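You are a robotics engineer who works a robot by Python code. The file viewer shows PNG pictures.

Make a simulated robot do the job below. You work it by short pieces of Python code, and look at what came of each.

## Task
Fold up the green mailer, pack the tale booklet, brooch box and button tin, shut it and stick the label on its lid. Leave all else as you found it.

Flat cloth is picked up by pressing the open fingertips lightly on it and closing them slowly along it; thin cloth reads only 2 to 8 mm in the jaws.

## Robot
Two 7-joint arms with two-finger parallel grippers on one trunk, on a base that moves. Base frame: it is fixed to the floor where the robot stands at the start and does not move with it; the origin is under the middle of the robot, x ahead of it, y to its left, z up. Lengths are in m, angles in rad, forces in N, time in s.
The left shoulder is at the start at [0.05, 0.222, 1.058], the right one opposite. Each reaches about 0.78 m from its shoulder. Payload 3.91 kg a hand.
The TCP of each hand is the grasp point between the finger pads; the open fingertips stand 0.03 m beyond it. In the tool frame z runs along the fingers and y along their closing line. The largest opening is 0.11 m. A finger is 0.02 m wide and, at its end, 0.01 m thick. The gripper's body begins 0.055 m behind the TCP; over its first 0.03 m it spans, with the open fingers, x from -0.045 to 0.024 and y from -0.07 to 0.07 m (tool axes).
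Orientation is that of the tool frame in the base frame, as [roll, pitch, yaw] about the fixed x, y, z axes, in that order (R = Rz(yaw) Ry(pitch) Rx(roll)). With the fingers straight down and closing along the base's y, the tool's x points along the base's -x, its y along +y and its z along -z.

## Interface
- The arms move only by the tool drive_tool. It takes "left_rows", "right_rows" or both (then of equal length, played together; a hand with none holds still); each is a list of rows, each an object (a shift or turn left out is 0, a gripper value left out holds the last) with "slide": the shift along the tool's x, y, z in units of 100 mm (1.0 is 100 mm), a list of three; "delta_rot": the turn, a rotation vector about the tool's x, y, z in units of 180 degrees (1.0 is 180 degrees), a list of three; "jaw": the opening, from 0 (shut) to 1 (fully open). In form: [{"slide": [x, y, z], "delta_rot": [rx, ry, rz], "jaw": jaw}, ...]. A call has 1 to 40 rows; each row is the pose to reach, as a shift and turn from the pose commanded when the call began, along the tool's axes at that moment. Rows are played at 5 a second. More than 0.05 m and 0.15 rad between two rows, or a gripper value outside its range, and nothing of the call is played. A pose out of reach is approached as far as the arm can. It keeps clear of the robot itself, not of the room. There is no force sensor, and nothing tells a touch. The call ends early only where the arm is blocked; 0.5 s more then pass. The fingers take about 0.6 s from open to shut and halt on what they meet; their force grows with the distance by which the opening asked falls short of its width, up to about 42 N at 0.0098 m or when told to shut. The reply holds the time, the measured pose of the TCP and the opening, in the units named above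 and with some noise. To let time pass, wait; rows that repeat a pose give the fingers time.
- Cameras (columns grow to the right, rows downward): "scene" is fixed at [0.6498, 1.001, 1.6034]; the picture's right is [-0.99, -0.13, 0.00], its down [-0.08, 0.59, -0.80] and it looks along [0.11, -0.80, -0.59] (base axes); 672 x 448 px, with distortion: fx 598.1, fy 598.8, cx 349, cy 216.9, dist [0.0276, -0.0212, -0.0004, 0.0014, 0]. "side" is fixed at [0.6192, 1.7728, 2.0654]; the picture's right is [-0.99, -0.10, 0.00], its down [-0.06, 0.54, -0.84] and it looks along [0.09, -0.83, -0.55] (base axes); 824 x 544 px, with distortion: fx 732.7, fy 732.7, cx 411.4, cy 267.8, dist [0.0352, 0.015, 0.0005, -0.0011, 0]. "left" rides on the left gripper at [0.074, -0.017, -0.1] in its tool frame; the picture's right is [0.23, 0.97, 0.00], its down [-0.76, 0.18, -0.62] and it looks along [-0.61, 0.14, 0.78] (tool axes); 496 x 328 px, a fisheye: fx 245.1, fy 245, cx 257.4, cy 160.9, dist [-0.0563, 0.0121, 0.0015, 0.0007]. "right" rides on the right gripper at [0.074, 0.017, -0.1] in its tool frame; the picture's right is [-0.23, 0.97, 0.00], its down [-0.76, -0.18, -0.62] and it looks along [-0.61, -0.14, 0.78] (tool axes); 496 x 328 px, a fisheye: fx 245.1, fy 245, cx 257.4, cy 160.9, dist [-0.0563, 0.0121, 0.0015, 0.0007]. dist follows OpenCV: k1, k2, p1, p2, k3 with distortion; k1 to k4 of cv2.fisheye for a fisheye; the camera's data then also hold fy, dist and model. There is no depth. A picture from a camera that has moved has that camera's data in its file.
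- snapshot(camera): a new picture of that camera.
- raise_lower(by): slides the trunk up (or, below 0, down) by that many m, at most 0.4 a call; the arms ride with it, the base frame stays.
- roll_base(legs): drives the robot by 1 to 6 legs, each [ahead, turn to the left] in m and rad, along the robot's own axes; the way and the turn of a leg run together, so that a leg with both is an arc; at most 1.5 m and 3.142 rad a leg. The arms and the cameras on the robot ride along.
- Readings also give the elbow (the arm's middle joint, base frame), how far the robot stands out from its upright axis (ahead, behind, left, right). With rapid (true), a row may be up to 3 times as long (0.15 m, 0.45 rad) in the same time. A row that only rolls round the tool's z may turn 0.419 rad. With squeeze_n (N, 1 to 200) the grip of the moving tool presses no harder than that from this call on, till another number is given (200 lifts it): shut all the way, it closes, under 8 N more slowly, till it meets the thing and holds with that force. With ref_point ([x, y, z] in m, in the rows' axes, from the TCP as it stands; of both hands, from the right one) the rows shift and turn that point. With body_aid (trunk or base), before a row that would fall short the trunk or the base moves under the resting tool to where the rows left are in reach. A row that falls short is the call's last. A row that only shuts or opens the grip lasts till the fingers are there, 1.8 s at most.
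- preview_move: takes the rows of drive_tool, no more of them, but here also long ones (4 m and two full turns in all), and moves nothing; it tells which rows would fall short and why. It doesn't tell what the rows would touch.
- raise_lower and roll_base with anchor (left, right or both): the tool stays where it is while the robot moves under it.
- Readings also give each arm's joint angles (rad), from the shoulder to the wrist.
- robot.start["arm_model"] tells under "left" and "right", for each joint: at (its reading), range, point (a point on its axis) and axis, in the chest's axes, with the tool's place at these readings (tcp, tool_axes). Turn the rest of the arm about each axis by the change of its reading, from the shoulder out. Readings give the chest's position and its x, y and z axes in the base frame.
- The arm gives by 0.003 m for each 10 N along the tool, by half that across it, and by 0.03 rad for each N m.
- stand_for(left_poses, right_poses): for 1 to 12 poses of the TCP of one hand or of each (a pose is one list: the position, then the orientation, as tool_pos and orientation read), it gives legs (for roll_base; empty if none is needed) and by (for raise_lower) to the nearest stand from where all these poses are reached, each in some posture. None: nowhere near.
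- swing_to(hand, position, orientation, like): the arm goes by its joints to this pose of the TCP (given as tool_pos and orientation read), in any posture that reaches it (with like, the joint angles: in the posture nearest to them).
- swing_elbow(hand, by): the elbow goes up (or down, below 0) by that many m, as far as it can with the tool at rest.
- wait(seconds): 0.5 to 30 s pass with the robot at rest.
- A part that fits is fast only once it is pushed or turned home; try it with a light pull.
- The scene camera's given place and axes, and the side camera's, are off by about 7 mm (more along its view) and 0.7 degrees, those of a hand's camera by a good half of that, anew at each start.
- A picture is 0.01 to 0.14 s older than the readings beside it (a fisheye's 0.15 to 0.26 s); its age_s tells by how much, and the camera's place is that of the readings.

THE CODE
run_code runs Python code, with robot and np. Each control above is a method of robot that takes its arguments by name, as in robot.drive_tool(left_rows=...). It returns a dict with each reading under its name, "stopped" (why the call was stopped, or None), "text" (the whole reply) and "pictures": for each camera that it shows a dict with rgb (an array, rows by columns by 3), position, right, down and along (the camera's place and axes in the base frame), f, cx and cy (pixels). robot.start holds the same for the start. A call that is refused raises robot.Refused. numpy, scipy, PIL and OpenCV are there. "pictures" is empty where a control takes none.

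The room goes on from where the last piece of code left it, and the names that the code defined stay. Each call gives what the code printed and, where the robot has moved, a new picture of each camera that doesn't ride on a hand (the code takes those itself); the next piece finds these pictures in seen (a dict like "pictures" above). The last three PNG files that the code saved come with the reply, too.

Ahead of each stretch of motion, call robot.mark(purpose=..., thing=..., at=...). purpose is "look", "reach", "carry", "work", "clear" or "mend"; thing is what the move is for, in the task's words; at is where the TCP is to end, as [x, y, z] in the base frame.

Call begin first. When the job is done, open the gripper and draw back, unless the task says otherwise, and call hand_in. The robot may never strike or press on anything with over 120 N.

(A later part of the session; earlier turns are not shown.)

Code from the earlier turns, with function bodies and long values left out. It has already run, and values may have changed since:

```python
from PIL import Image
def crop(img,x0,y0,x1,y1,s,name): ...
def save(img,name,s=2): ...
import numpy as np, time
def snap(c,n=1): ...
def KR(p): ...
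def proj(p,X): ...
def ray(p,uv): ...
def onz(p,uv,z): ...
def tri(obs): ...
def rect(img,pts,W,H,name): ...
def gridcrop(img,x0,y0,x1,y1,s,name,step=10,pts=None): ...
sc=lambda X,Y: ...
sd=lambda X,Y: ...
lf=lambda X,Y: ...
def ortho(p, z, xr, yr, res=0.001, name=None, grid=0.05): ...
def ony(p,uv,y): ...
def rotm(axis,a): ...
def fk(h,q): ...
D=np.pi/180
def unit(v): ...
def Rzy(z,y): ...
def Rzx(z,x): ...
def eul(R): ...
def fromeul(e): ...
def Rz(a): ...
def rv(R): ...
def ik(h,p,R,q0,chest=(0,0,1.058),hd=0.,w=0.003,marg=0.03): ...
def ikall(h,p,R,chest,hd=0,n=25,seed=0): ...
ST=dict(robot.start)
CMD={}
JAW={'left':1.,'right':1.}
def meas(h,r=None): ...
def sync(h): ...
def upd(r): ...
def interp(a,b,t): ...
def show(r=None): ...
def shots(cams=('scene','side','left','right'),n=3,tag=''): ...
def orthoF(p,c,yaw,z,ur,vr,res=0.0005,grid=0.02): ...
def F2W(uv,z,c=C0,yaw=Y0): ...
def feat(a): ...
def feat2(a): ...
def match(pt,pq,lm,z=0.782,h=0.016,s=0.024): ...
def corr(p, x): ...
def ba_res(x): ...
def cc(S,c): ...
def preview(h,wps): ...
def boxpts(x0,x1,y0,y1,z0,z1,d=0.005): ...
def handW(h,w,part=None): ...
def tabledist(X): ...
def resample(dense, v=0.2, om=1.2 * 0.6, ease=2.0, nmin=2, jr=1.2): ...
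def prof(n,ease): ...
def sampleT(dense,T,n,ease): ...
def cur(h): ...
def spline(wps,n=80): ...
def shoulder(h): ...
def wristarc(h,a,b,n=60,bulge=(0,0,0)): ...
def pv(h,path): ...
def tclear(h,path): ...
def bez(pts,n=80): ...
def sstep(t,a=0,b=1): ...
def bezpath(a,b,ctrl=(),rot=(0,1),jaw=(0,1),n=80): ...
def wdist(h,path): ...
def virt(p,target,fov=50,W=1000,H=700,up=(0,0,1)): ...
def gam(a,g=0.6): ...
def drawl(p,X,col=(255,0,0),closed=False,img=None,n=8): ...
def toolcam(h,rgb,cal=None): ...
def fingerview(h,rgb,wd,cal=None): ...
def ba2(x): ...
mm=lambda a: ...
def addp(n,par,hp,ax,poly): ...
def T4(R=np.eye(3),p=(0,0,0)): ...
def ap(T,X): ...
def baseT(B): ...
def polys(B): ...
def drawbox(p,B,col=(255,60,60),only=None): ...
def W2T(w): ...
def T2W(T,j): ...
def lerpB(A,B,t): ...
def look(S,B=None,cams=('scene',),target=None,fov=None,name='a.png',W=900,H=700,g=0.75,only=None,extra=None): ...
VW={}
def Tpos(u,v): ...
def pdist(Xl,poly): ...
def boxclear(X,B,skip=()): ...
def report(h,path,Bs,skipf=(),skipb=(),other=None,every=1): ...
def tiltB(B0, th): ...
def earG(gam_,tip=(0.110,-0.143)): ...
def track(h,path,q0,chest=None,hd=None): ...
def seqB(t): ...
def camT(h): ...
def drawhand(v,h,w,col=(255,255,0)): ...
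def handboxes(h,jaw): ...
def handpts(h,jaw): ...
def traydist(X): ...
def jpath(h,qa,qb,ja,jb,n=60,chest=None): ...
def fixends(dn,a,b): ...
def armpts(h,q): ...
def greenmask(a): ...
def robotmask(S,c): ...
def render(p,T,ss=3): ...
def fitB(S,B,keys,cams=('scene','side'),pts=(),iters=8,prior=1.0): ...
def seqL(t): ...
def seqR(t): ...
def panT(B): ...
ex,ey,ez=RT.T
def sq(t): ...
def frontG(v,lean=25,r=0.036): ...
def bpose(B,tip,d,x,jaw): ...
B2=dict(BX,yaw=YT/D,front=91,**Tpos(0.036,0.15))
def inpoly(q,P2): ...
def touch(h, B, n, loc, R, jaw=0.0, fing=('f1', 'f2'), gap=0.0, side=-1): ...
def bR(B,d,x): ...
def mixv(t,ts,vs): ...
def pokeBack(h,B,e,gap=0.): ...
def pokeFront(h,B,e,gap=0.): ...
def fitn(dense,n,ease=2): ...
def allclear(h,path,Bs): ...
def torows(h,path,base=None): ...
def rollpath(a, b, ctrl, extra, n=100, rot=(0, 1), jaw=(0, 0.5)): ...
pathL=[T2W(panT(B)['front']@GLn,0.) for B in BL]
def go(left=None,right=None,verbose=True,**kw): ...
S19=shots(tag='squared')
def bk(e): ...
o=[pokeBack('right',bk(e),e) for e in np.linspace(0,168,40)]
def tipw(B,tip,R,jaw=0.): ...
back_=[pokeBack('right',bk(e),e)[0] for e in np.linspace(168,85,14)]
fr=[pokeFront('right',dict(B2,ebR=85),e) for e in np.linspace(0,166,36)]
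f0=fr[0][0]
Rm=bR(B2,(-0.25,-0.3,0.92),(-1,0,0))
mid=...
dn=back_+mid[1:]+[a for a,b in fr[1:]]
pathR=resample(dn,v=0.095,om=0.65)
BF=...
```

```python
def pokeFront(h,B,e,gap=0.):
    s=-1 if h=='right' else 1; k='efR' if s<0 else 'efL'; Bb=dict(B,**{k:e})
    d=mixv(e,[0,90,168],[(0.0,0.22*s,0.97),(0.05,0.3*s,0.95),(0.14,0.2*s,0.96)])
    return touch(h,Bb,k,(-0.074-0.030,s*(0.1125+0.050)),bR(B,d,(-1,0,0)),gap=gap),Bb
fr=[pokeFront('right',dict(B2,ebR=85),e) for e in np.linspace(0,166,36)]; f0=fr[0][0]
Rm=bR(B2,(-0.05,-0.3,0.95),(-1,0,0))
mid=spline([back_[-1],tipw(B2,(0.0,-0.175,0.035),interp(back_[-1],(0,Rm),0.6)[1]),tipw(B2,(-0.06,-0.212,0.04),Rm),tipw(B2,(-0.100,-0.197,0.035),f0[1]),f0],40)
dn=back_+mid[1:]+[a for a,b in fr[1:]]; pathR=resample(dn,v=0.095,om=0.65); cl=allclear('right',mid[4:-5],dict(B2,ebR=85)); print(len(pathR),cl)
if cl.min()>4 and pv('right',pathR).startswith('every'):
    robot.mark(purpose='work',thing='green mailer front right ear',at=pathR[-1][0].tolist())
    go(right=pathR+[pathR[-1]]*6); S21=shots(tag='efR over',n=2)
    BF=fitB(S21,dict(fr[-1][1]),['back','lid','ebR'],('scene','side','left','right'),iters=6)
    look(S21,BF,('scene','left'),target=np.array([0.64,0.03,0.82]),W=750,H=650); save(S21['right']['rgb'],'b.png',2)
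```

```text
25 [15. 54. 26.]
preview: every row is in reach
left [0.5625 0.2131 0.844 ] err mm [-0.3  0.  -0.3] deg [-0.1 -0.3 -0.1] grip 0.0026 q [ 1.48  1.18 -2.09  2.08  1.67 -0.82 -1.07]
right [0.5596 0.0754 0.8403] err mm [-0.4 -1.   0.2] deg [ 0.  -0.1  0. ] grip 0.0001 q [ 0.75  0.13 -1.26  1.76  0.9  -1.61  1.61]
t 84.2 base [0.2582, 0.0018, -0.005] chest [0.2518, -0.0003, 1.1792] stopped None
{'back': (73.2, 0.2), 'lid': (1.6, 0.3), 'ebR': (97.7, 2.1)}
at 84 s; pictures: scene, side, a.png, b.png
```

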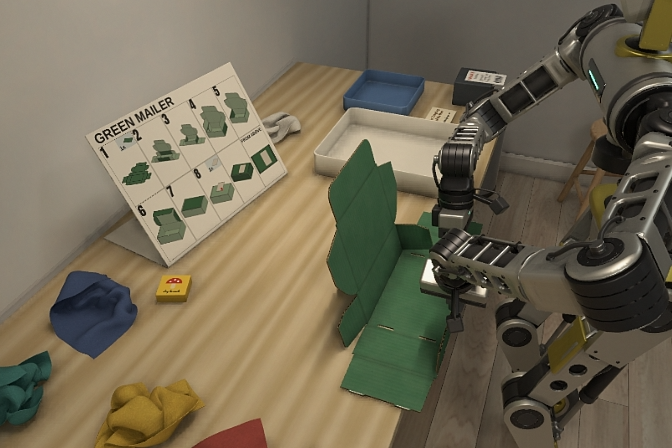

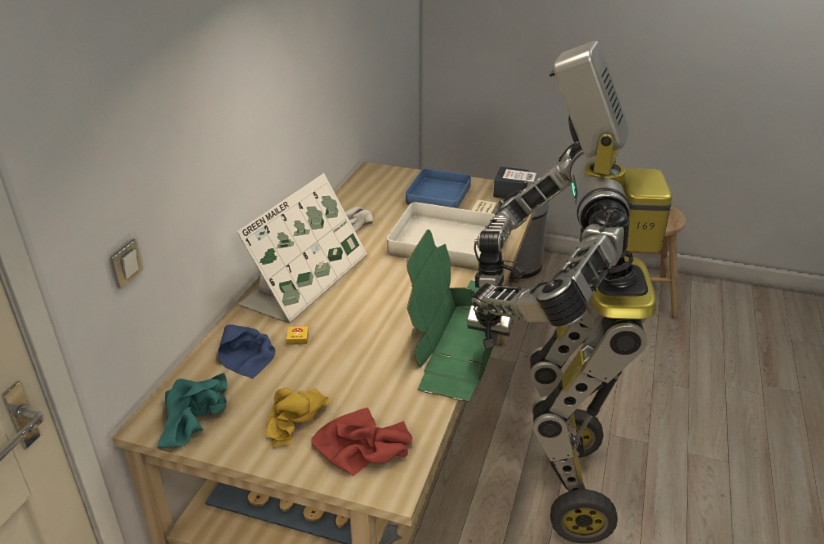

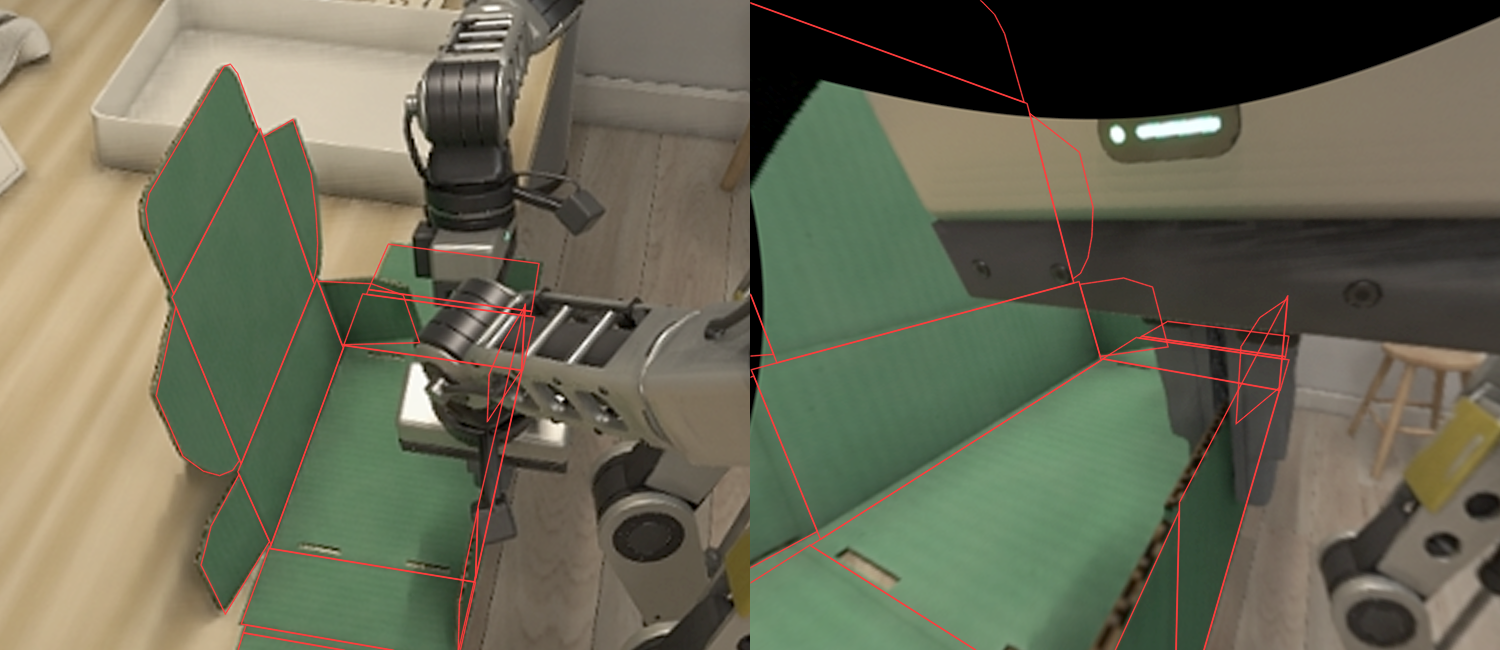

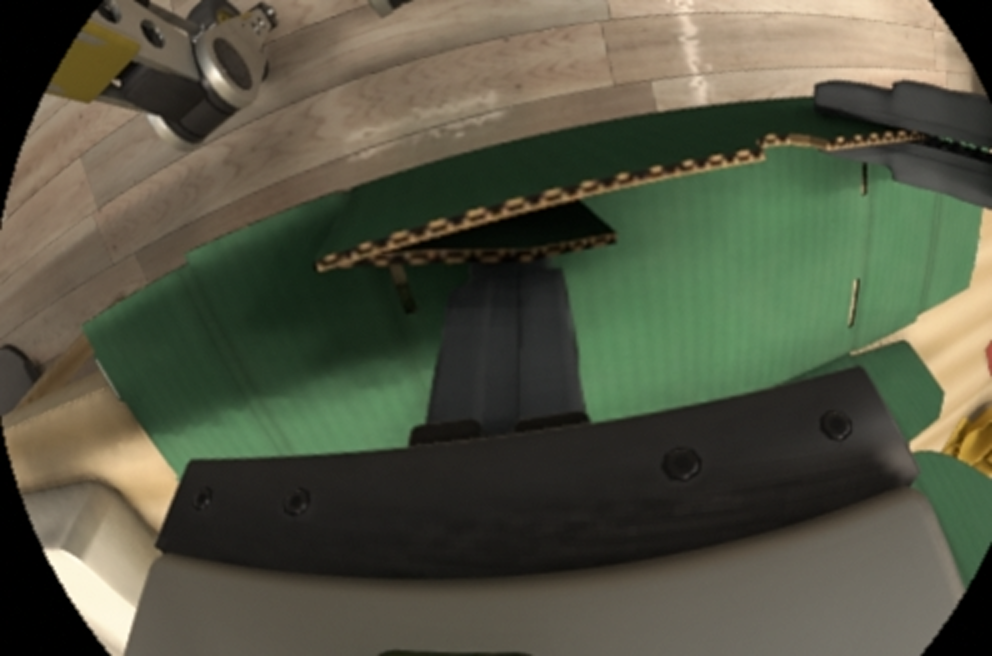

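```python
B2.update(back=74,ebR=90,efR=90)
def sideB(B,k,phi,a,b=None): return dict(B,**{'out'+k:phi,'sp'+k:a,'in'+k:a if b is None else b})
def pokeSide(h,B,phi,a,d,jaw,u=-0.045,r=0.045,gap=0.,b=None):
    s=-1 if h=='right' else 1; k='R' if s<0 else 'L'; Bb=sideB(B,k,phi,a,b); d=np.array(d,float)*[1,-s,1]
    f=(('f1',) if s<0 else ('f2',)) if jaw>0.02 else ('f1','f2')
    R=bR(B,d,(-1,0,0)); w=touch(h,Bb,'in'+k,(u,s*(0.194+r)),R,jaw,(('f1',) if s<0 else ('f2',)),gap)
    return w,Bb
KN=[(0,0,(-0.47,-0.77,0.42),0,-0.052,0.036),(15,3,(-0.47,-0.77,0.42),0,-0.052,0.038),(45,10,(-0.32,-0.79,0.52),0,-0.046,0.042),(70,16,(-0.2,-0.72,0.66),0,-0.042,0.044),(90,22,(-0.1,-0.55,0.83),0,-0.04,0.045),(91,34,(-0.03,-0.33,0.94),0.05,-0.04,0.045),(91,47,(0,-0.1,1),0.42,-0.04,0.045)]
def kn(KN,t):
    i=min(int(t),len(KN)-2); f=t-i; a,b=KN[i],KN[i+1]; return [np.array(x,float)*(1-f)+np.array(y,float)*f for x,y in zip(a,b)]
def sidepath(h,B,KN,m=6):
    o=[]
    for t in np.linspace(0,len(KN)-1,m*(len(KN)-1)+1):
        phi,a,d,j,u,r=kn(KN,t); o.append(pokeSide(h,B,float(phi),float(a),d,float(j),float(u),float(r)))
    return o
o=sidepath('right',B2,KN); roll=[a for a,b in o]
report('right',roll,[b for a,b in o],skipf=('inR',),other=[cur('left')],every=4)
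bu,bv,bw=baseT(B2)[:3,:3].T
s0=roll[0]; under=(s0[0]-0.008*bw,s0[1],0.)
backF=[pokeFront('right',B2,e)[0] for e in np.linspace(166,85,12)]
mid=spline([backF[-1],tipw(B2,(-0.06,-0.19,0.04),interp(backF[-1],s0,0.4)[1]),tipw(B2,(-0.105,-0.225,0.0),interp(backF[-1],s0,0.85)[1]),(under[0]-0.03*bu-0.003*bw,s0[1],0.),under],40)
report('right',mid,B2,every=4)
pv('right',resample(backF+mid[1:]+roll,v=0.1,om=0.7));
```

```text
0 fing spR 40 body inR 39 table 9 tray 50 wr 0.35 hand 273
 4 fing spR 34 body inR 46 table 9 tray 50 wr 0.31 hand 270
 8 fing spR 35 body inR 52 table 40 tray 43 wr 0.27 hand 258
12 fing spR 35 body inR 60 table 80 tray 54 wr 0.23 hand 235
16 fing spR 33 body inR 67 table 102 tray 85 wr 0.22 hand 203
20 fing spR 31 body inR 74 table 110 tray 124 wr 0.25 hand 164
24 fing spR 30 body inR 80 table 105 tray 160 wr 0.29 hand 130
28 fing spR 26 body inR 83 table 95 tray 177 wr 0.32 hand 121
32 fing spR 10 body inR 83 table 80 tray 184 wr 0.35 hand 104
36 fing outR 0 body inR 78 table 69 tray 183 wr 0.38 hand 93
 0 fing efR 5 body ebR 49 table 27 tray 113 wr 0.35
 4 fing efR 29 body front 68 table 32 tray 84 wr 0.31
 8 fing outR 31 body inR 81 table 35 tray 64 wr 0.27
12 fing inR 31 body inR 78 table 40 tray 60 wr 0.25
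16 fing inR 27 body inR 75 table 46 tray 67 wr 0.24
20 fing inR 21 body inR 75 table 55 tray 81 wr 0.25
24 fing inR 26 body inR 74 table 62 tray 95 wr 0.28
28 fing inR 22 body inR 64 table 55 tray 92 wr 0.31
32 fing inR 26 body inR 52 table 43 tray 83 wr 0.35
36 fing inR 16 body inR 44 table 27 tray 68 wr 0.36
39 fing inR 6 body inR 36 table 9 tray 50 wr 0.36
preview: right hand would fall short: row 11, 12, 13, 14, 15, 16, 17, 18, 19, 20, 21, 22 (row 11: the arm would meet the robot's body; short by 0.014 m and 0.052 rad; another posture of the arm reaches the last pose; with body_aid the robot looks for a place from which the rows are in reach)
at 84 s; pictures: scene, side
```

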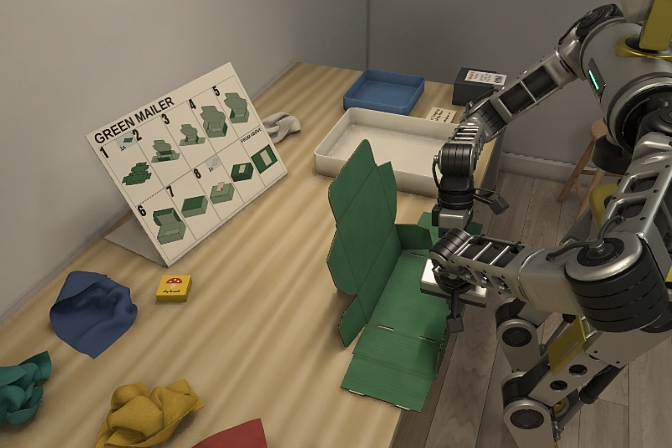

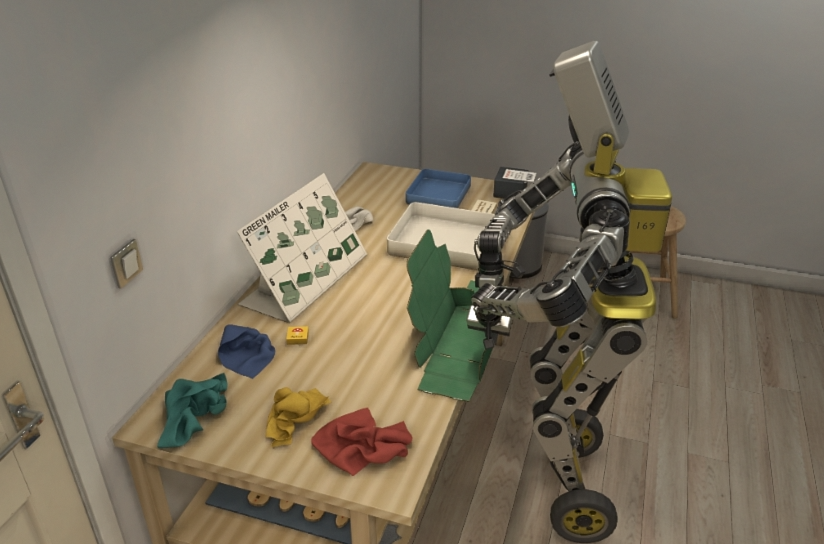

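```python
KN=[(0,0,(-0.16,-0.80,0.57),0,-0.054,0.045),(15,3,(-0.14,-0.80,0.57),0,-0.052,0.045),(45,10,(-0.05,-0.80,0.6),0,-0.046,0.044),(70,16,(0,-0.72,0.69),0,-0.042,0.044),(90,22,(0,-0.55,0.83),0,-0.04,0.045),(91,34,(0,-0.33,0.94),0.0,-0.04,0.045),(91,43,(0,-0.08,1),0.0,-0.04,0.045)]
o=sidepath('right',B2,KN); roll=[a for a,b in o]
report('right',roll,[b for a,b in o],skipf=('inR',),other=[cur('left')],every=4)
s0=roll[0]; under=(s0[0]-0.005*bw,s0[1],0.); print('tip',ap(np.linalg.inv(baseT(B2)),s0[0]+0.03*s0[1][:,2]).round(3))
mid=spline([backF[-1],tipw(B2,(-0.048,-0.21,0.045),interp(backF[-1],s0,0.45)[1]),tipw(B2,(-0.058,-0.285,0.02),interp(backF[-1],s0,0.9)[1]),tipw(B2,(-0.058,-0.282,-0.016),s0[1]),under],40)
report('right',mid,B2,every=4)
pv('right',resample(backF+mid[1:]+roll,v=0.1,om=0.7));
```

```text
0 fing spR 48 body inR 45 table -2 tray 20 wr 0.34 hand 283
 4 fing spR 44 body inR 53 table 8 tray 17 wr 0.31 hand 280
 8 fing spR 43 body inR 59 table 44 tray 21 wr 0.27 hand 263
12 fing spR 40 body inR 65 table 83 tray 41 wr 0.25 hand 238
16 fing spR 35 body inR 71 table 103 tray 83 wr 0.25 hand 203
20 fing spR 32 body inR 77 table 109 tray 123 wr 0.27 hand 164
24 fing spR 30 body inR 81 table 104 tray 160 wr 0.30 hand 130
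28 fing spR 29 body inR 84 table 96 tray 178 wr 0.33 hand 121
32 fing front 25 body inR 85 table 87 tray 194 wr 0.36 hand 98
36 fing front 22 body inR 84 table 80 tray 209 wr 0.40 hand 73
tip [[-0.054 -0.242 -0.035]]
 0 fing efR 5 body ebR 49 table 27 tray 113 wr 0.35
 4 fing efR 32 body front 74 table 35 tray 83 wr 0.31
 8 fing spR 36 body inR 89 table 39 tray 55 wr 0.28
12 fing inR 37 body inR 91 table 41 tray 35 wr 0.26
16 fing inR 34 body inR 100 table 39 tray 33 wr 0.25
20 fing inR 27 body inR 111 table 31 tray 24 wr 0.26
24 fing inR 28 body inR 114 table 21 tray 22 wr 0.28
28 fing inR 16 body inR 102 table 14 tray 23 wr 0.30
32 fing inR 14 body inR 89 table 14 tray 24 wr 0.32
36 fing inR 15 body inR 67 table 1 tray 22 wr 0.33
39 fing inR 4 body inR 43 table -7 tray 20 wr 0.34
preview: every row is in reach
at 84 s; pictures: scene, side
```

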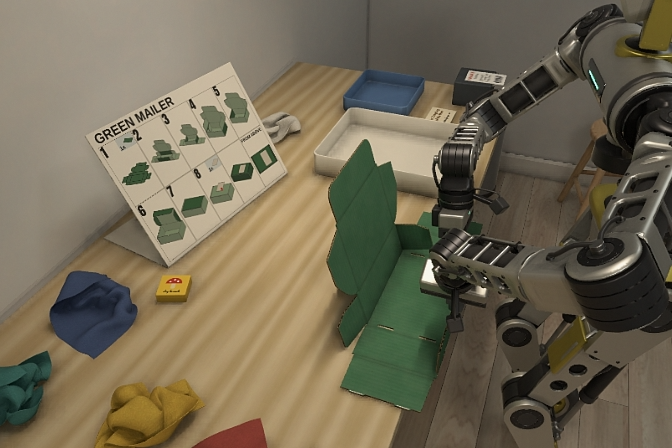

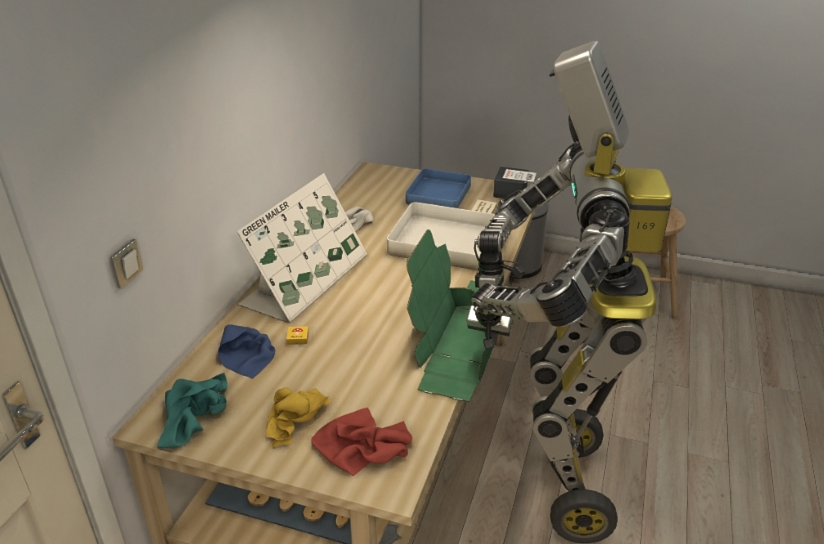

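```python
B3=dict(B2); B3['x']-=0.008*ex[0]; B3['y']-=0.008*ex[1]
KN=[(0,0,(-0.24,-0.77,0.59),0,-0.055,0.052),(15,3,(-0.2,-0.78,0.59),0,-0.053,0.048),(45,10,(-0.05,-0.80,0.6),0,-0.046,0.044),(70,16,(0,-0.72,0.69),0,-0.042,0.044),(90,22,(0,-0.55,0.83),0,-0.04,0.045),(91,34,(0,-0.33,0.94),0.0,-0.04,0.045),(91,43,(0,-0.08,1),0.0,-0.04,0.045)]
o=sidepath('right',B3,KN); roll=[a for a,b in o]
s0=roll[0]; under=(s0[0]-0.004*bw,s0[1],0.)
mid=spline([backF[-1],tipw(B3,(-0.042,-0.21,0.045),interp(backF[-1],s0,0.45)[1]),tipw(B3,(-0.058,-0.287,0.02),interp(backF[-1],s0,0.9)[1]),tipw(B3,(-0.058,-0.284,-0.014),s0[1]),under],40)
pa=resample(backF+mid[1:],v=0.11,om=0.7,ease=1.5); n=len(pa)
l0=cur('left'); pl=[(l0[0]-0.008*ex*sstep((i+1)/n,0.35,0.7),l0[1],0.) for i in range(n)]
print(n,allclear('right',mid[3:],B3),allclear('right',roll[:12],B3)); pr_=resample([under]+roll,v=0.09,om=0.6,ease=1.5); print(len(pr_))
if pv('right',pa+pr_).startswith('every') and allclear('right',mid[3:],B3)[1:].min()>6:
    robot.mark(purpose='reach',thing='green mailer right side wall',at=pa[-1][0].tolist())
    go(left=pl,right=pa); S22=shots(tag='under R',n=2)
    BF=fitB(S22,dict(B3),['x','y','yaw','back','lid','ebR','efR','outR'],('scene','side','left','right'),iters=7)
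    look(S22,BF,('scene','right'),target=np.array([0.58,-0.02,0.80]),W=750,H=650); print(B3)
```

```text
17 [ 3. 38. 11.] [ 0. 31. 13.]
21
preview: right hand would fall short: row 16, 17, 18, 19, 20, 21, 22, 23, 24, 25, 26, 27, 28, 29, 30, 31, 32, 33, 34, 35, 36, 37, 38 (row 16: the arm would meet the robot's body; short by 0.016 m and 0.0 rad; another posture of the arm reaches the last pose; with body_aid the robot looks for a place from which the rows are in reach)
at 84 s; pictures: scene, side
```

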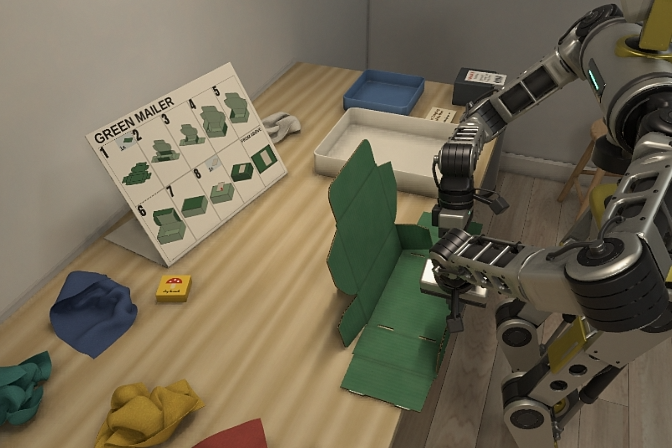

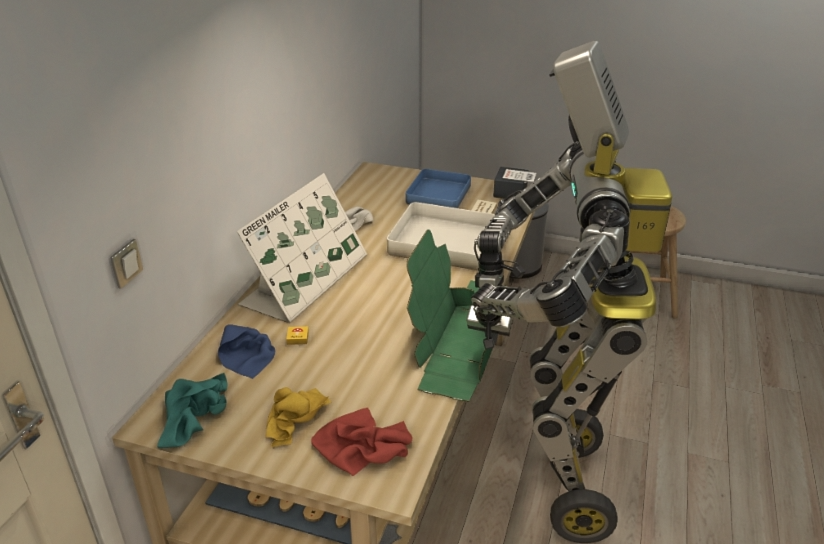

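```python
def liftB(B,th):
    B=dict(B); T=baseT(B); hp=ap(T,[0.074,0,0])[0]; Q=rotm(T[:3,1],th*D); c=hp+Q@(T[:3,3]-hp); B.update(x=c[0],y=c[1],z=c[2],pitch=-th); return B
def pokeSide(h,B,phi,a,d,jaw,u=-0.045,r=0.045,gap=0.,b=None,lift=0):
    s=-1 if h=='right' else 1; k='R' if s<0 else 'L'; Bb=sideB(liftB(B,lift),k,phi,a,b); d=np.array(d,float)*[1,-s,1]
    return touch(h,Bb,'in'+k,(u,s*(0.194+r)),bR(B,d,(-1,0,0)),jaw,(('f1',) if s<0 else ('f2',)),gap),Bb
def sidepath(h,B,KN,m=6):
    o=[]
    for t in np.linspace(0,len(KN)-1,m*(len(KN)-1)+1):
        phi,a,d,j,u,r,lf_=kn(KN,t); o.append(pokeSide(h,B,float(phi),float(a),d,float(j),float(u),float(r),lift=float(lf_)))
    return o
KN=[(0,0,(-0.12,-0.81,0.57),0,-0.055,0.048,8),(18,4,(-0.1,-0.80,0.58),0,-0.052,0.046,4),(45,10,(-0.03,-0.80,0.6),0,-0.046,0.044,0),(70,16,(0,-0.72,0.69),0,-0.042,0.044,0),(90,22,(0,-0.55,0.83),0,-0.04,0.045,0),(91,34,(0,-0.33,0.94),0.0,-0.04,0.045,0),(91,43,(0,-0.08,1),0.0,-0.04,0.045,0)]
o=sidepath('right',B2,KN); roll=[a for a,b in o]; B3=liftB(B2,8)
s0=roll[0]; under=(s0[0]-0.005*bw,s0[1],0.)
mid=spline([backF[-1],tipw(B2,(-0.042,-0.21,0.06),interp(backF[-1],s0,0.45)[1]),tipw(B2,(-0.055,-0.287,0.04),interp(backF[-1],s0,0.9)[1]),tipw(B2,(-0.055,-0.287,0.003),s0[1]),under],40)
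pa=resample(backF+mid[1:],v=0.11,om=0.7,ease=1.5); n=len(pa)
GLn=np.linalg.inv(panT(B2)['front'])@W2T(cur('left'))
pl=[T2W(panT(liftB(B2,8*sstep((i+1)/n,0.35,0.75)))['front']@GLn,0.) for i in range(n)]
cl=allclear('right',mid[5:],B3); print(n,cl,[allclear('right',[a],b) for a,b in o[:12:3]]); pr_=resample([under]+roll,v=0.09,om=0.6,ease=1.5); print(len(pr_))
if pv('right',pa+pr_).startswith('every') and cl[1:].min()>6 and cl[0]>2:
    robot.mark(purpose='reach',thing='green mailer right side wall',at=pa[-1][0].tolist())
    go(left=pl,right=pa); S22=shots(tag='under R',n=2)
    BF=fitB(S22,dict(B3),['x','y','yaw','back','lid','ebR','efR','outR'],('scene','side','left','right'),iters=7)
    look(S22,BF,('scene','right'),target=np.array([0.58,-0.02,0.80]),W=750,H=650); print(B3)
```

```text
18 [ 5. 18. 10.] [array([ 0., 21., 12.]), array([ 2., 15., 10.]), array([ 0., 15., 34.]), array([ 1., 28., 63.])]
20
preview: every row is in reach
left [0.5718 0.2093 0.8642] err mm [-0.9 -1.5  0.2] deg [-0.1 -0.2 -0.1] grip 0.0026 q [ 1.52  1.11 -2.04  2.    1.84 -0.99 -1.08]
right [ 0.4996 -0.1096  0.7794] err mm [0.5 0.9 0.5] deg [ 0.1  0.2 -0.1] grip 0.0001 q [ 0.04  1.09 -1.1   2.1   0.94 -0.19  1.  ]
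t 88.2 base [0.2582, 0.0018, -0.005] chest [0.2533, 0.0001, 1.1802] stopped None
{'x': (0.621, 0.0001), 'y': (0.1386, 0.0002), 'yaw': (-13.3, 0.0), 'back': (77.0, 0.2), 'lid': (-3.4, 0.3), 'ebR': (99.1, 12.4), 'efR': (88.0, 4.7), 'outR': (1.9, 0.1)}
{'x': np.float64(0.6202017051843164), 'y': np.float64(0.13783799859339346), 'yaw': -13.0, 'z': np.float64(0.7917988094710449), 'front': 91, 'back': 74, 'lid': 0, 'ebL': -10, 'ebR': 90, 'efR': 90, 'pitch': -8}
at 88 s; pictures: scene, side, a.png
```

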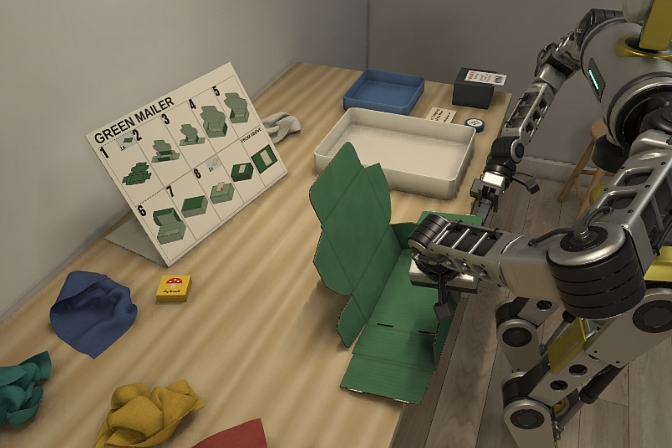

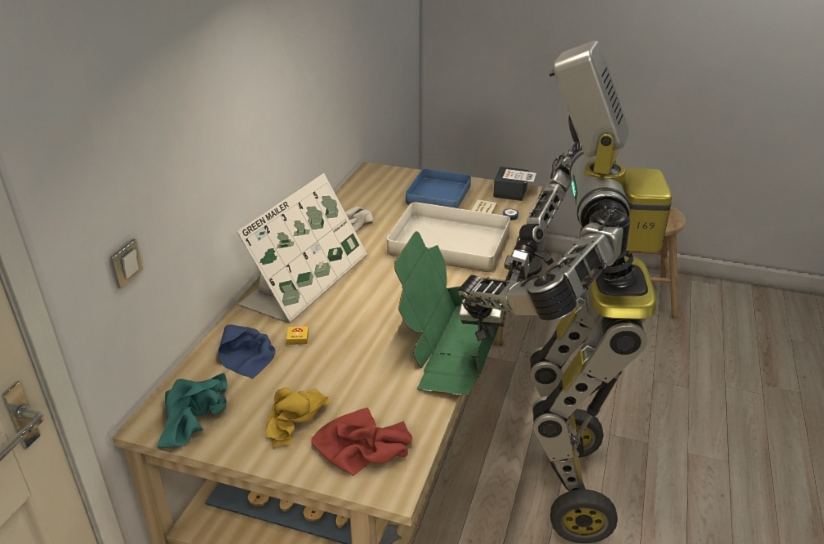

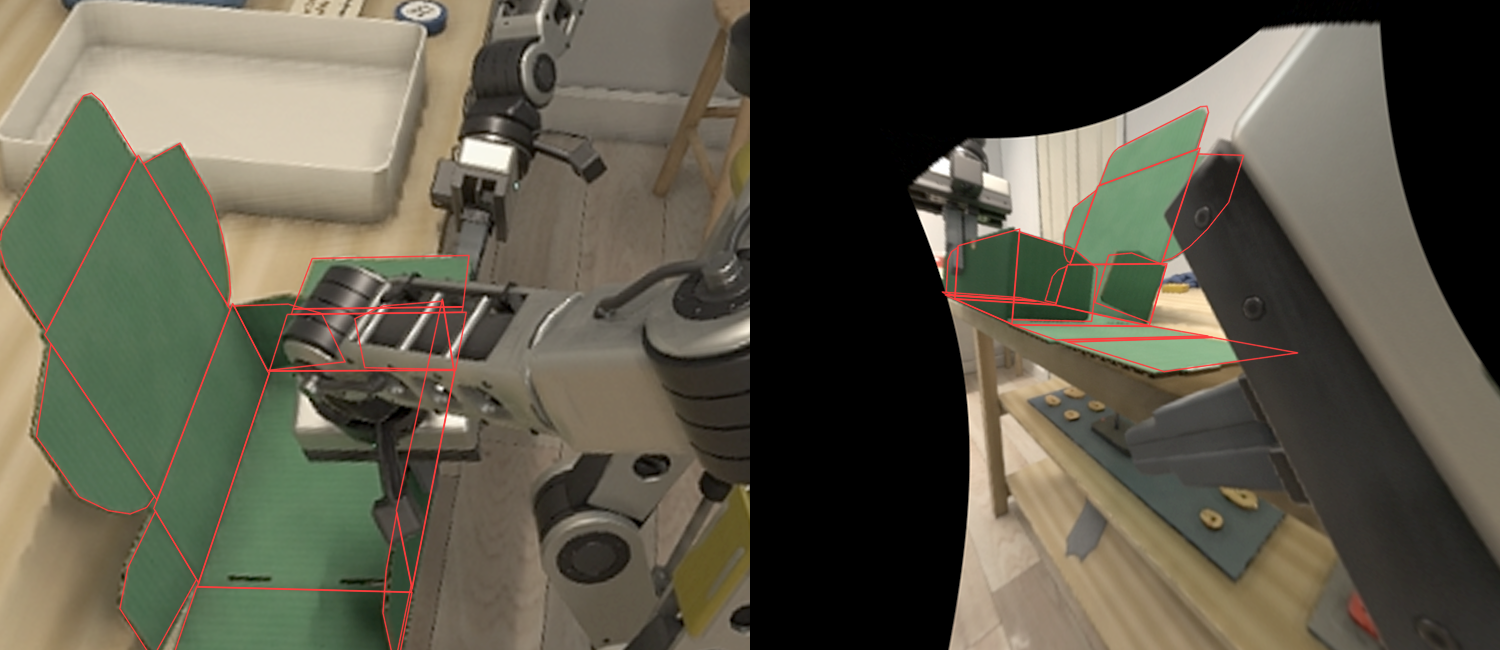

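```python
def resample2(dA,dB,**kw):
    # resample two dense paths of equal length on the timing of the first
    idx=[(np.array([i,0,0.]),np.eye(3),0.) for i in range(len(dA))]
    v=kw.get('v',0.2); om=kw.get('om',0.7); ease=kw.get('ease',2)
    dt=[max(max(np.linalg.norm(b[0]-a[0])/v,np.linalg.norm(rv(b[1]@a[1].T))/om,abs(b[2]-a[2])/1.2,1e-6) for a,b in((d[i],d[i+1]) for d in(dA,dB))) for i in range(len(dA)-1)]
    T=np.r_[0,np.cumsum(dt)]; n=int(np.ceil(T[-1]/0.2+ease)); return sampleT(dA,T/T[-1],n,ease),sampleT(dB,T/T[-1],n,ease)
o=sidepath('right',B2,KN[:6]); dR=[cur('right')]+[a for a,b in o]; dL=[cur('left')]+[T2W(panT(b)['front']@GLn,0.) for a,b in o]
pR_,pL_=resample2(dR,dL,v=0.08,om=0.6,ease=1.5); print(len(pR_))
robot.mark(purpose='work',thing='green mailer right side wall',at=pR_[-1][0].tolist())
go(left=pL_,right=pR_); S23=shots(tag='side up',n=2)
BF=fitB(S23,dict(o[-1][1]),['back','lid','outR','spR','inR'],('scene','side','left','right'),iters=7)
look(S23,BF,('scene','left'),target=np.array([0.61,0.03,0.84]),W=750,H=650); save(S23['right']['rgb'],'b.png',2)
```

```text
20
left [0.5635 0.2136 0.8434] err mm [ 0.7  0.5 -0.9] deg [-0.1 -0.1  0.1] grip 0.0026 q [ 1.47  1.19 -2.07  2.08  1.67 -0.83 -1.07]
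right [0.5616 0.0646 0.9025] err mm [-0.  -0.6 -0. ] deg [-0.3 -0.2 -0.2] grip 0.0001 q [ 0.75  0.18 -1.17  2.02  0.81 -1.7   1.7 ]
t 92.6 base [0.2582, 0.0018, -0.005] chest [0.2532, 0.0001, 1.1802] stopped None
{'back': (73.9, 0.2), 'lid': (0.3, 0.3), 'outR': (92.9, 0.1), 'spR': (40.3, 3.7), 'inR': (34.9, 13.6)}
at 93 s; pictures: scene, side, a.png, b.png
```

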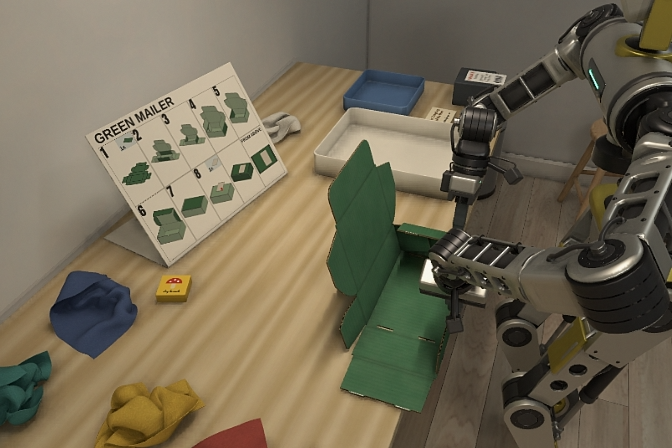

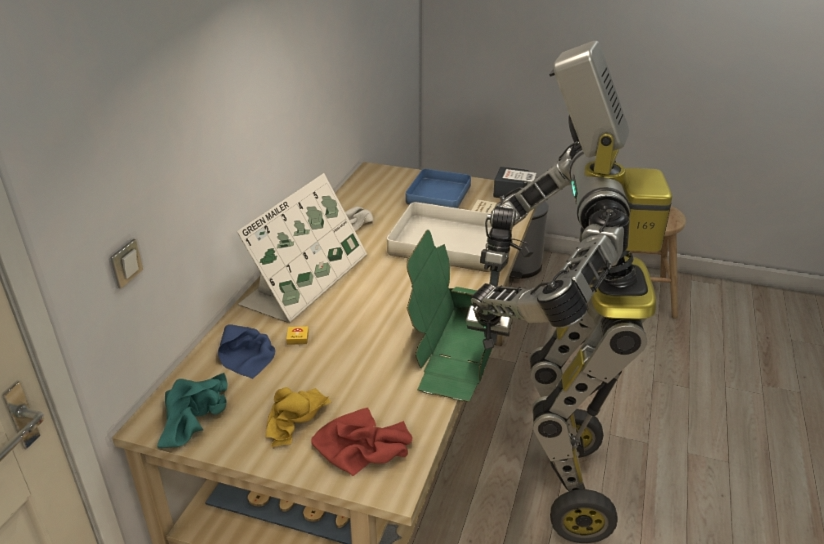

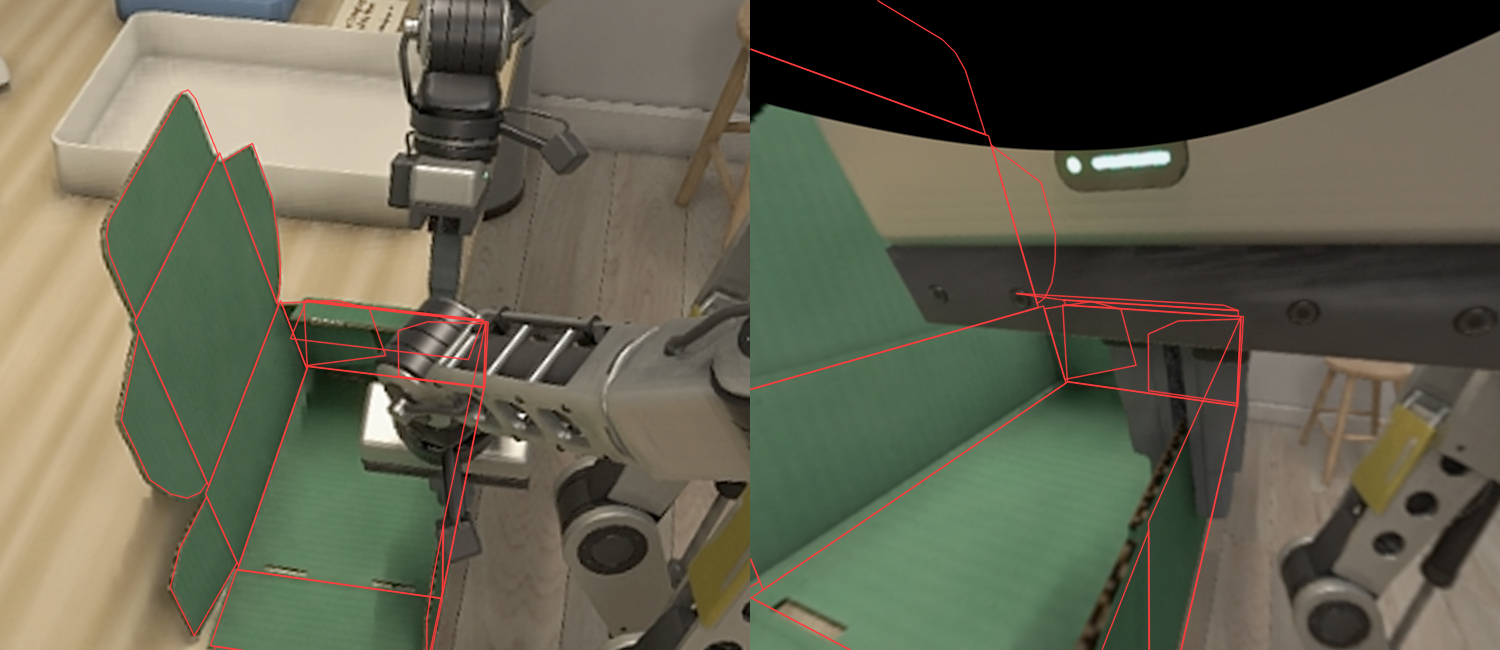

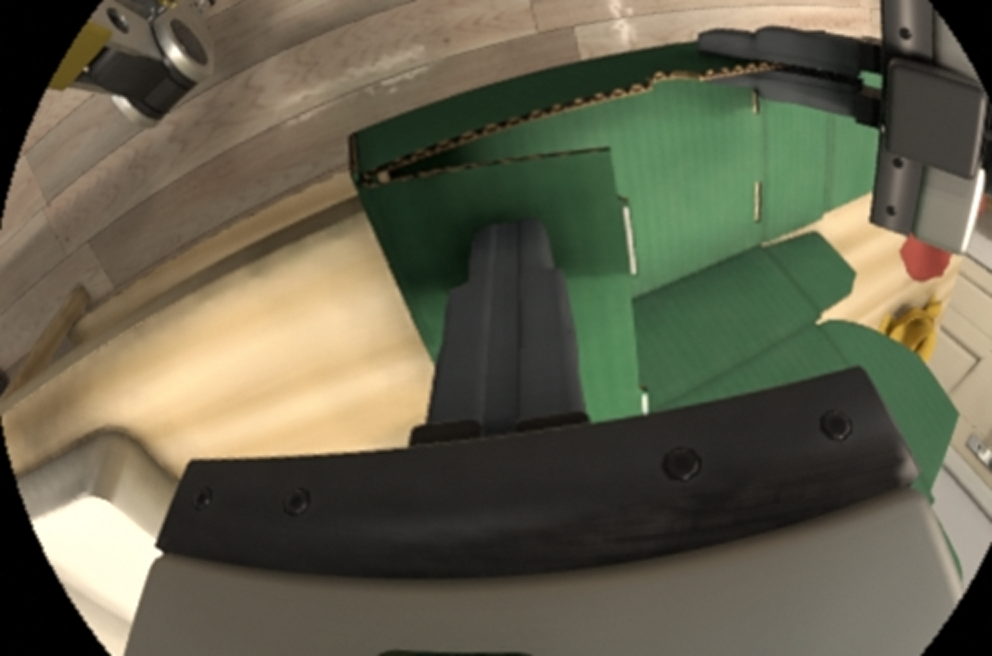

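```python
def straddle(h,B,beta,u=-0.04,r=0.043,ro=0.1185,hinge=(0.111,0.075),lean=0):
    s=-1 if h=='right' else 1; b=beta*D
    ri=hinge[0]-r*np.cos(b)-0.0015*np.sin(b); z=hinge[1]-r*np.sin(b)+0.0015*np.cos(b)
    if beta<0: z+=0.010*np.tan(-b)
    return tipw(B,(u,s*(ri+ro)/2,z),bR(B,(lean,0,1),(-1,0,0)),(ro-ri)/0.11)
w0=straddle('right',B2,-20,ro=0.121)
dn=spline([cur('right'),w0],12)+[straddle('right',B2,b,ro=np.interp(b,[-20,10,30],[0.121,0.121,0.1185])) for b in np.linspace(-15,45,13)]
pathR=resample(dn,v=0.04,om=0.4,ease=1.5,jr=0.5); print(len(pathR),[round(w[2],2) for w in pathR]); report('right',[w0,dn[-1]],sideB(B2,'R',91,34),skipf=('inR',),other=[cur('left')])
go(right=pathR); S24=shots(tag='inner 45',n=2)
BF=fitB(S24,sideB(B2,'R',91,60,75),['back','lid'],('scene','side'),iters=7)
look(S24,BF,('scene',),target=np.array([0.61,0.03,0.84]),fov=14,W=750,H=650,only=('back','base','ebR')); a=VW['scene']['rgb']
look(S24,None,('left',),target=np.array([0.61,0.03,0.82]),fov=50,W=750,H=650); Image.fromarray(np.hstack([a,VW['left']['rgb']])).save('a.png'); save(S24['right']['rgb'],'b.png',2)
```

```text
13 [np.float64(0.03), np.float64(0.12), np.float64(0.22), np.float64(0.31), np.float64(0.4), np.float64(0.46), np.float64(0.48), np.float64(0.48), np.float64(0.48), np.float64(0.45), np.float64(0.41), np.float64(0.37), np.float64(0.35)]
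 0 fing spR 19 body inR 77 table 96 tray 194 wr 0.39 hand 95
 1 fing outR 1 body inR 28 table 47 tray 176 wr 0.40 hand 85
left [0.5617 0.2136 0.8438] err mm [-1.1  0.5 -0.5] deg [-0.2 -0.4  0.1] grip 0.0026 q [ 1.46  1.18 -2.07  2.07  1.66 -0.82 -1.07]
right [0.5581 0.0547 0.8775] err mm [-0.2  4.2 20.3] deg [ 1.5 -0.6  0.3] grip 0.042 q [ 1.    0.11 -1.43  1.82  1.02 -1.74  1.84]
t 95.5 base [0.2582, 0.0017, -0.005] chest [0.2504, -0.001, 1.1798] stopped None
{'back': (76.6, 0.2), 'lid': (-0.9, 0.3)}
at 96 s; pictures: scene, side, a.png, b.png
```

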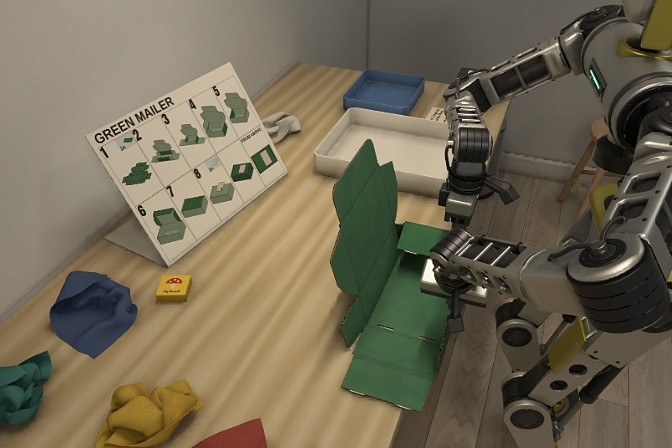

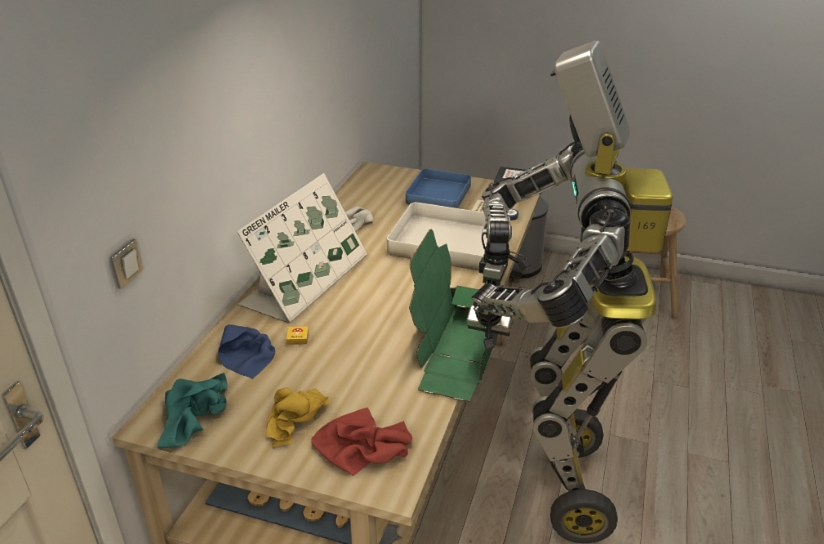

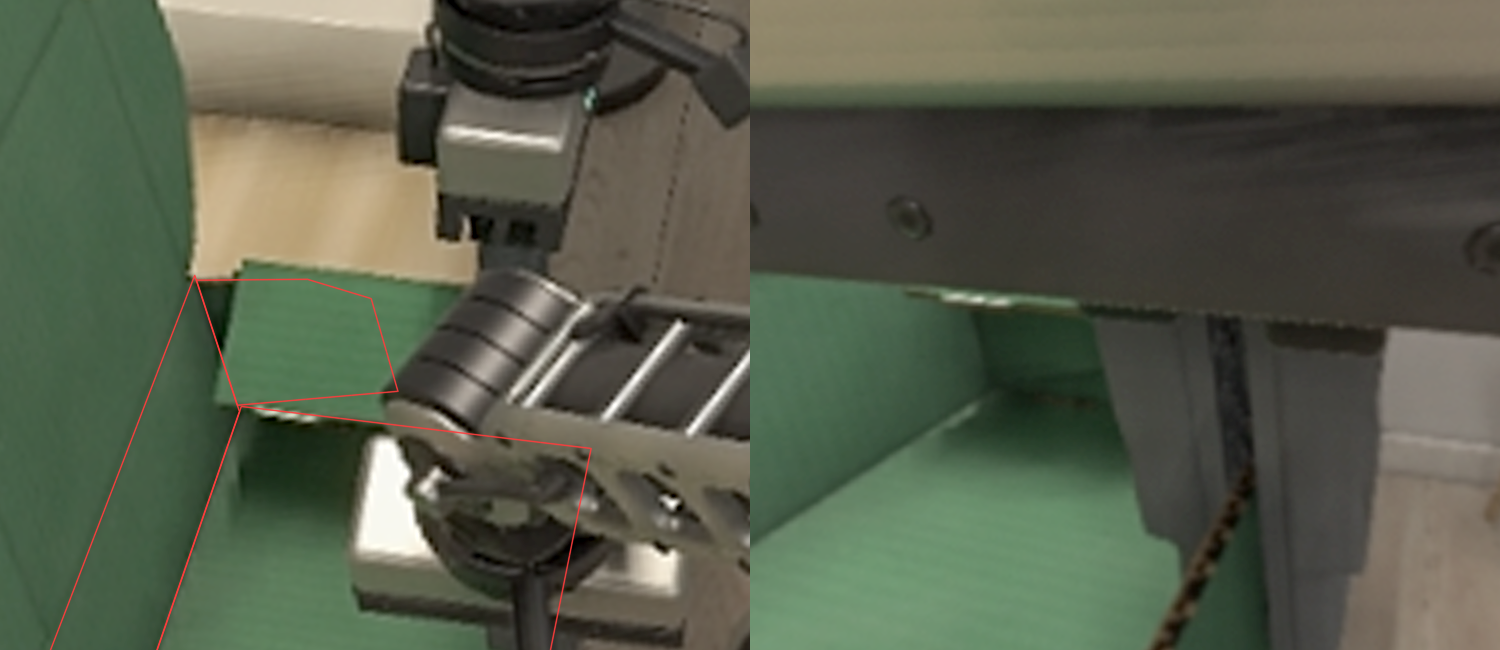

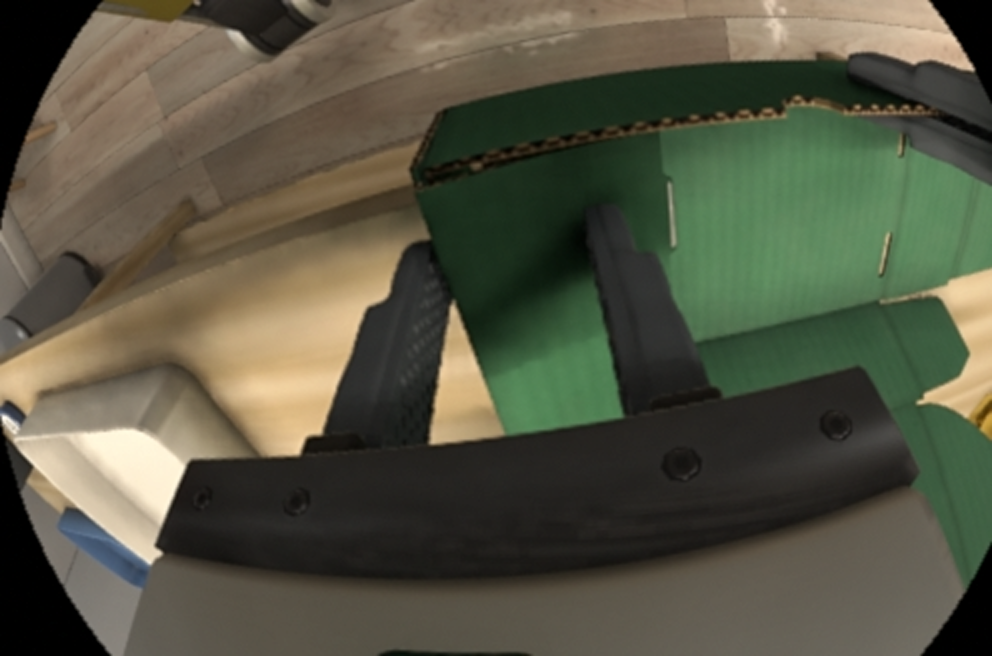

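```python
w1=straddle('right',B2,-4,ro=0.121)
robot.mark(purpose='mend',thing='green mailer right side wall',at=w1[0].tolist())
go(right=resample(spline([cur('right'),w1]),v=0.05,ease=1)); S25=shots(tag='backed off',n=4)
BF=fitB(S25,sideB(B2,'R',91,30,58),['back','lid'],('scene','side'),iters=7)
ims=[]
for S in(S24,S25):
    look(S,None,('right',),target=ap(baseT(B2),[-0.06,-0.1,0.06])[0],fov=45,W=750,H=600,g=0.55); ims.append(VW['right']['rgb'])
Image.fromarray(np.hstack(ims)).save('a.png')
ims=[]
for S in(S23,S24,S25):
    look(S,None,('scene',),target=ap(baseT(B2),[0.04,-0.1,0.05])[0],fov=7,W=500,H=500,g=0.55); ims.append(VW['scene']['rgb'])
Image.fromarray(np.hstack(ims)).save('b.png')
```

```text
left [0.5625 0.2129 0.8439] err mm [-0.3 -0.2 -0.4] deg [-0.3 -0.2 -0. ] grip 0.0026 q [ 1.47  1.18 -2.07  2.08  1.67 -0.83 -1.07]
right [0.5585 0.0549 0.8921] err mm [-0.7  0.1  0.4] deg [-0.2  0.2 -0.1] grip 0.0527 q [ 1.05  0.09 -1.43  1.82  1.09 -1.78  1.87]
t 97.3 base [0.2582, 0.0018, -0.005] chest [0.2537, -0.0003, 1.18] stopped None
{'back': (76.1, 0.2), 'lid': (-0.2, 0.3)}
at 97 s; pictures: scene, side, a.png, b.png
```

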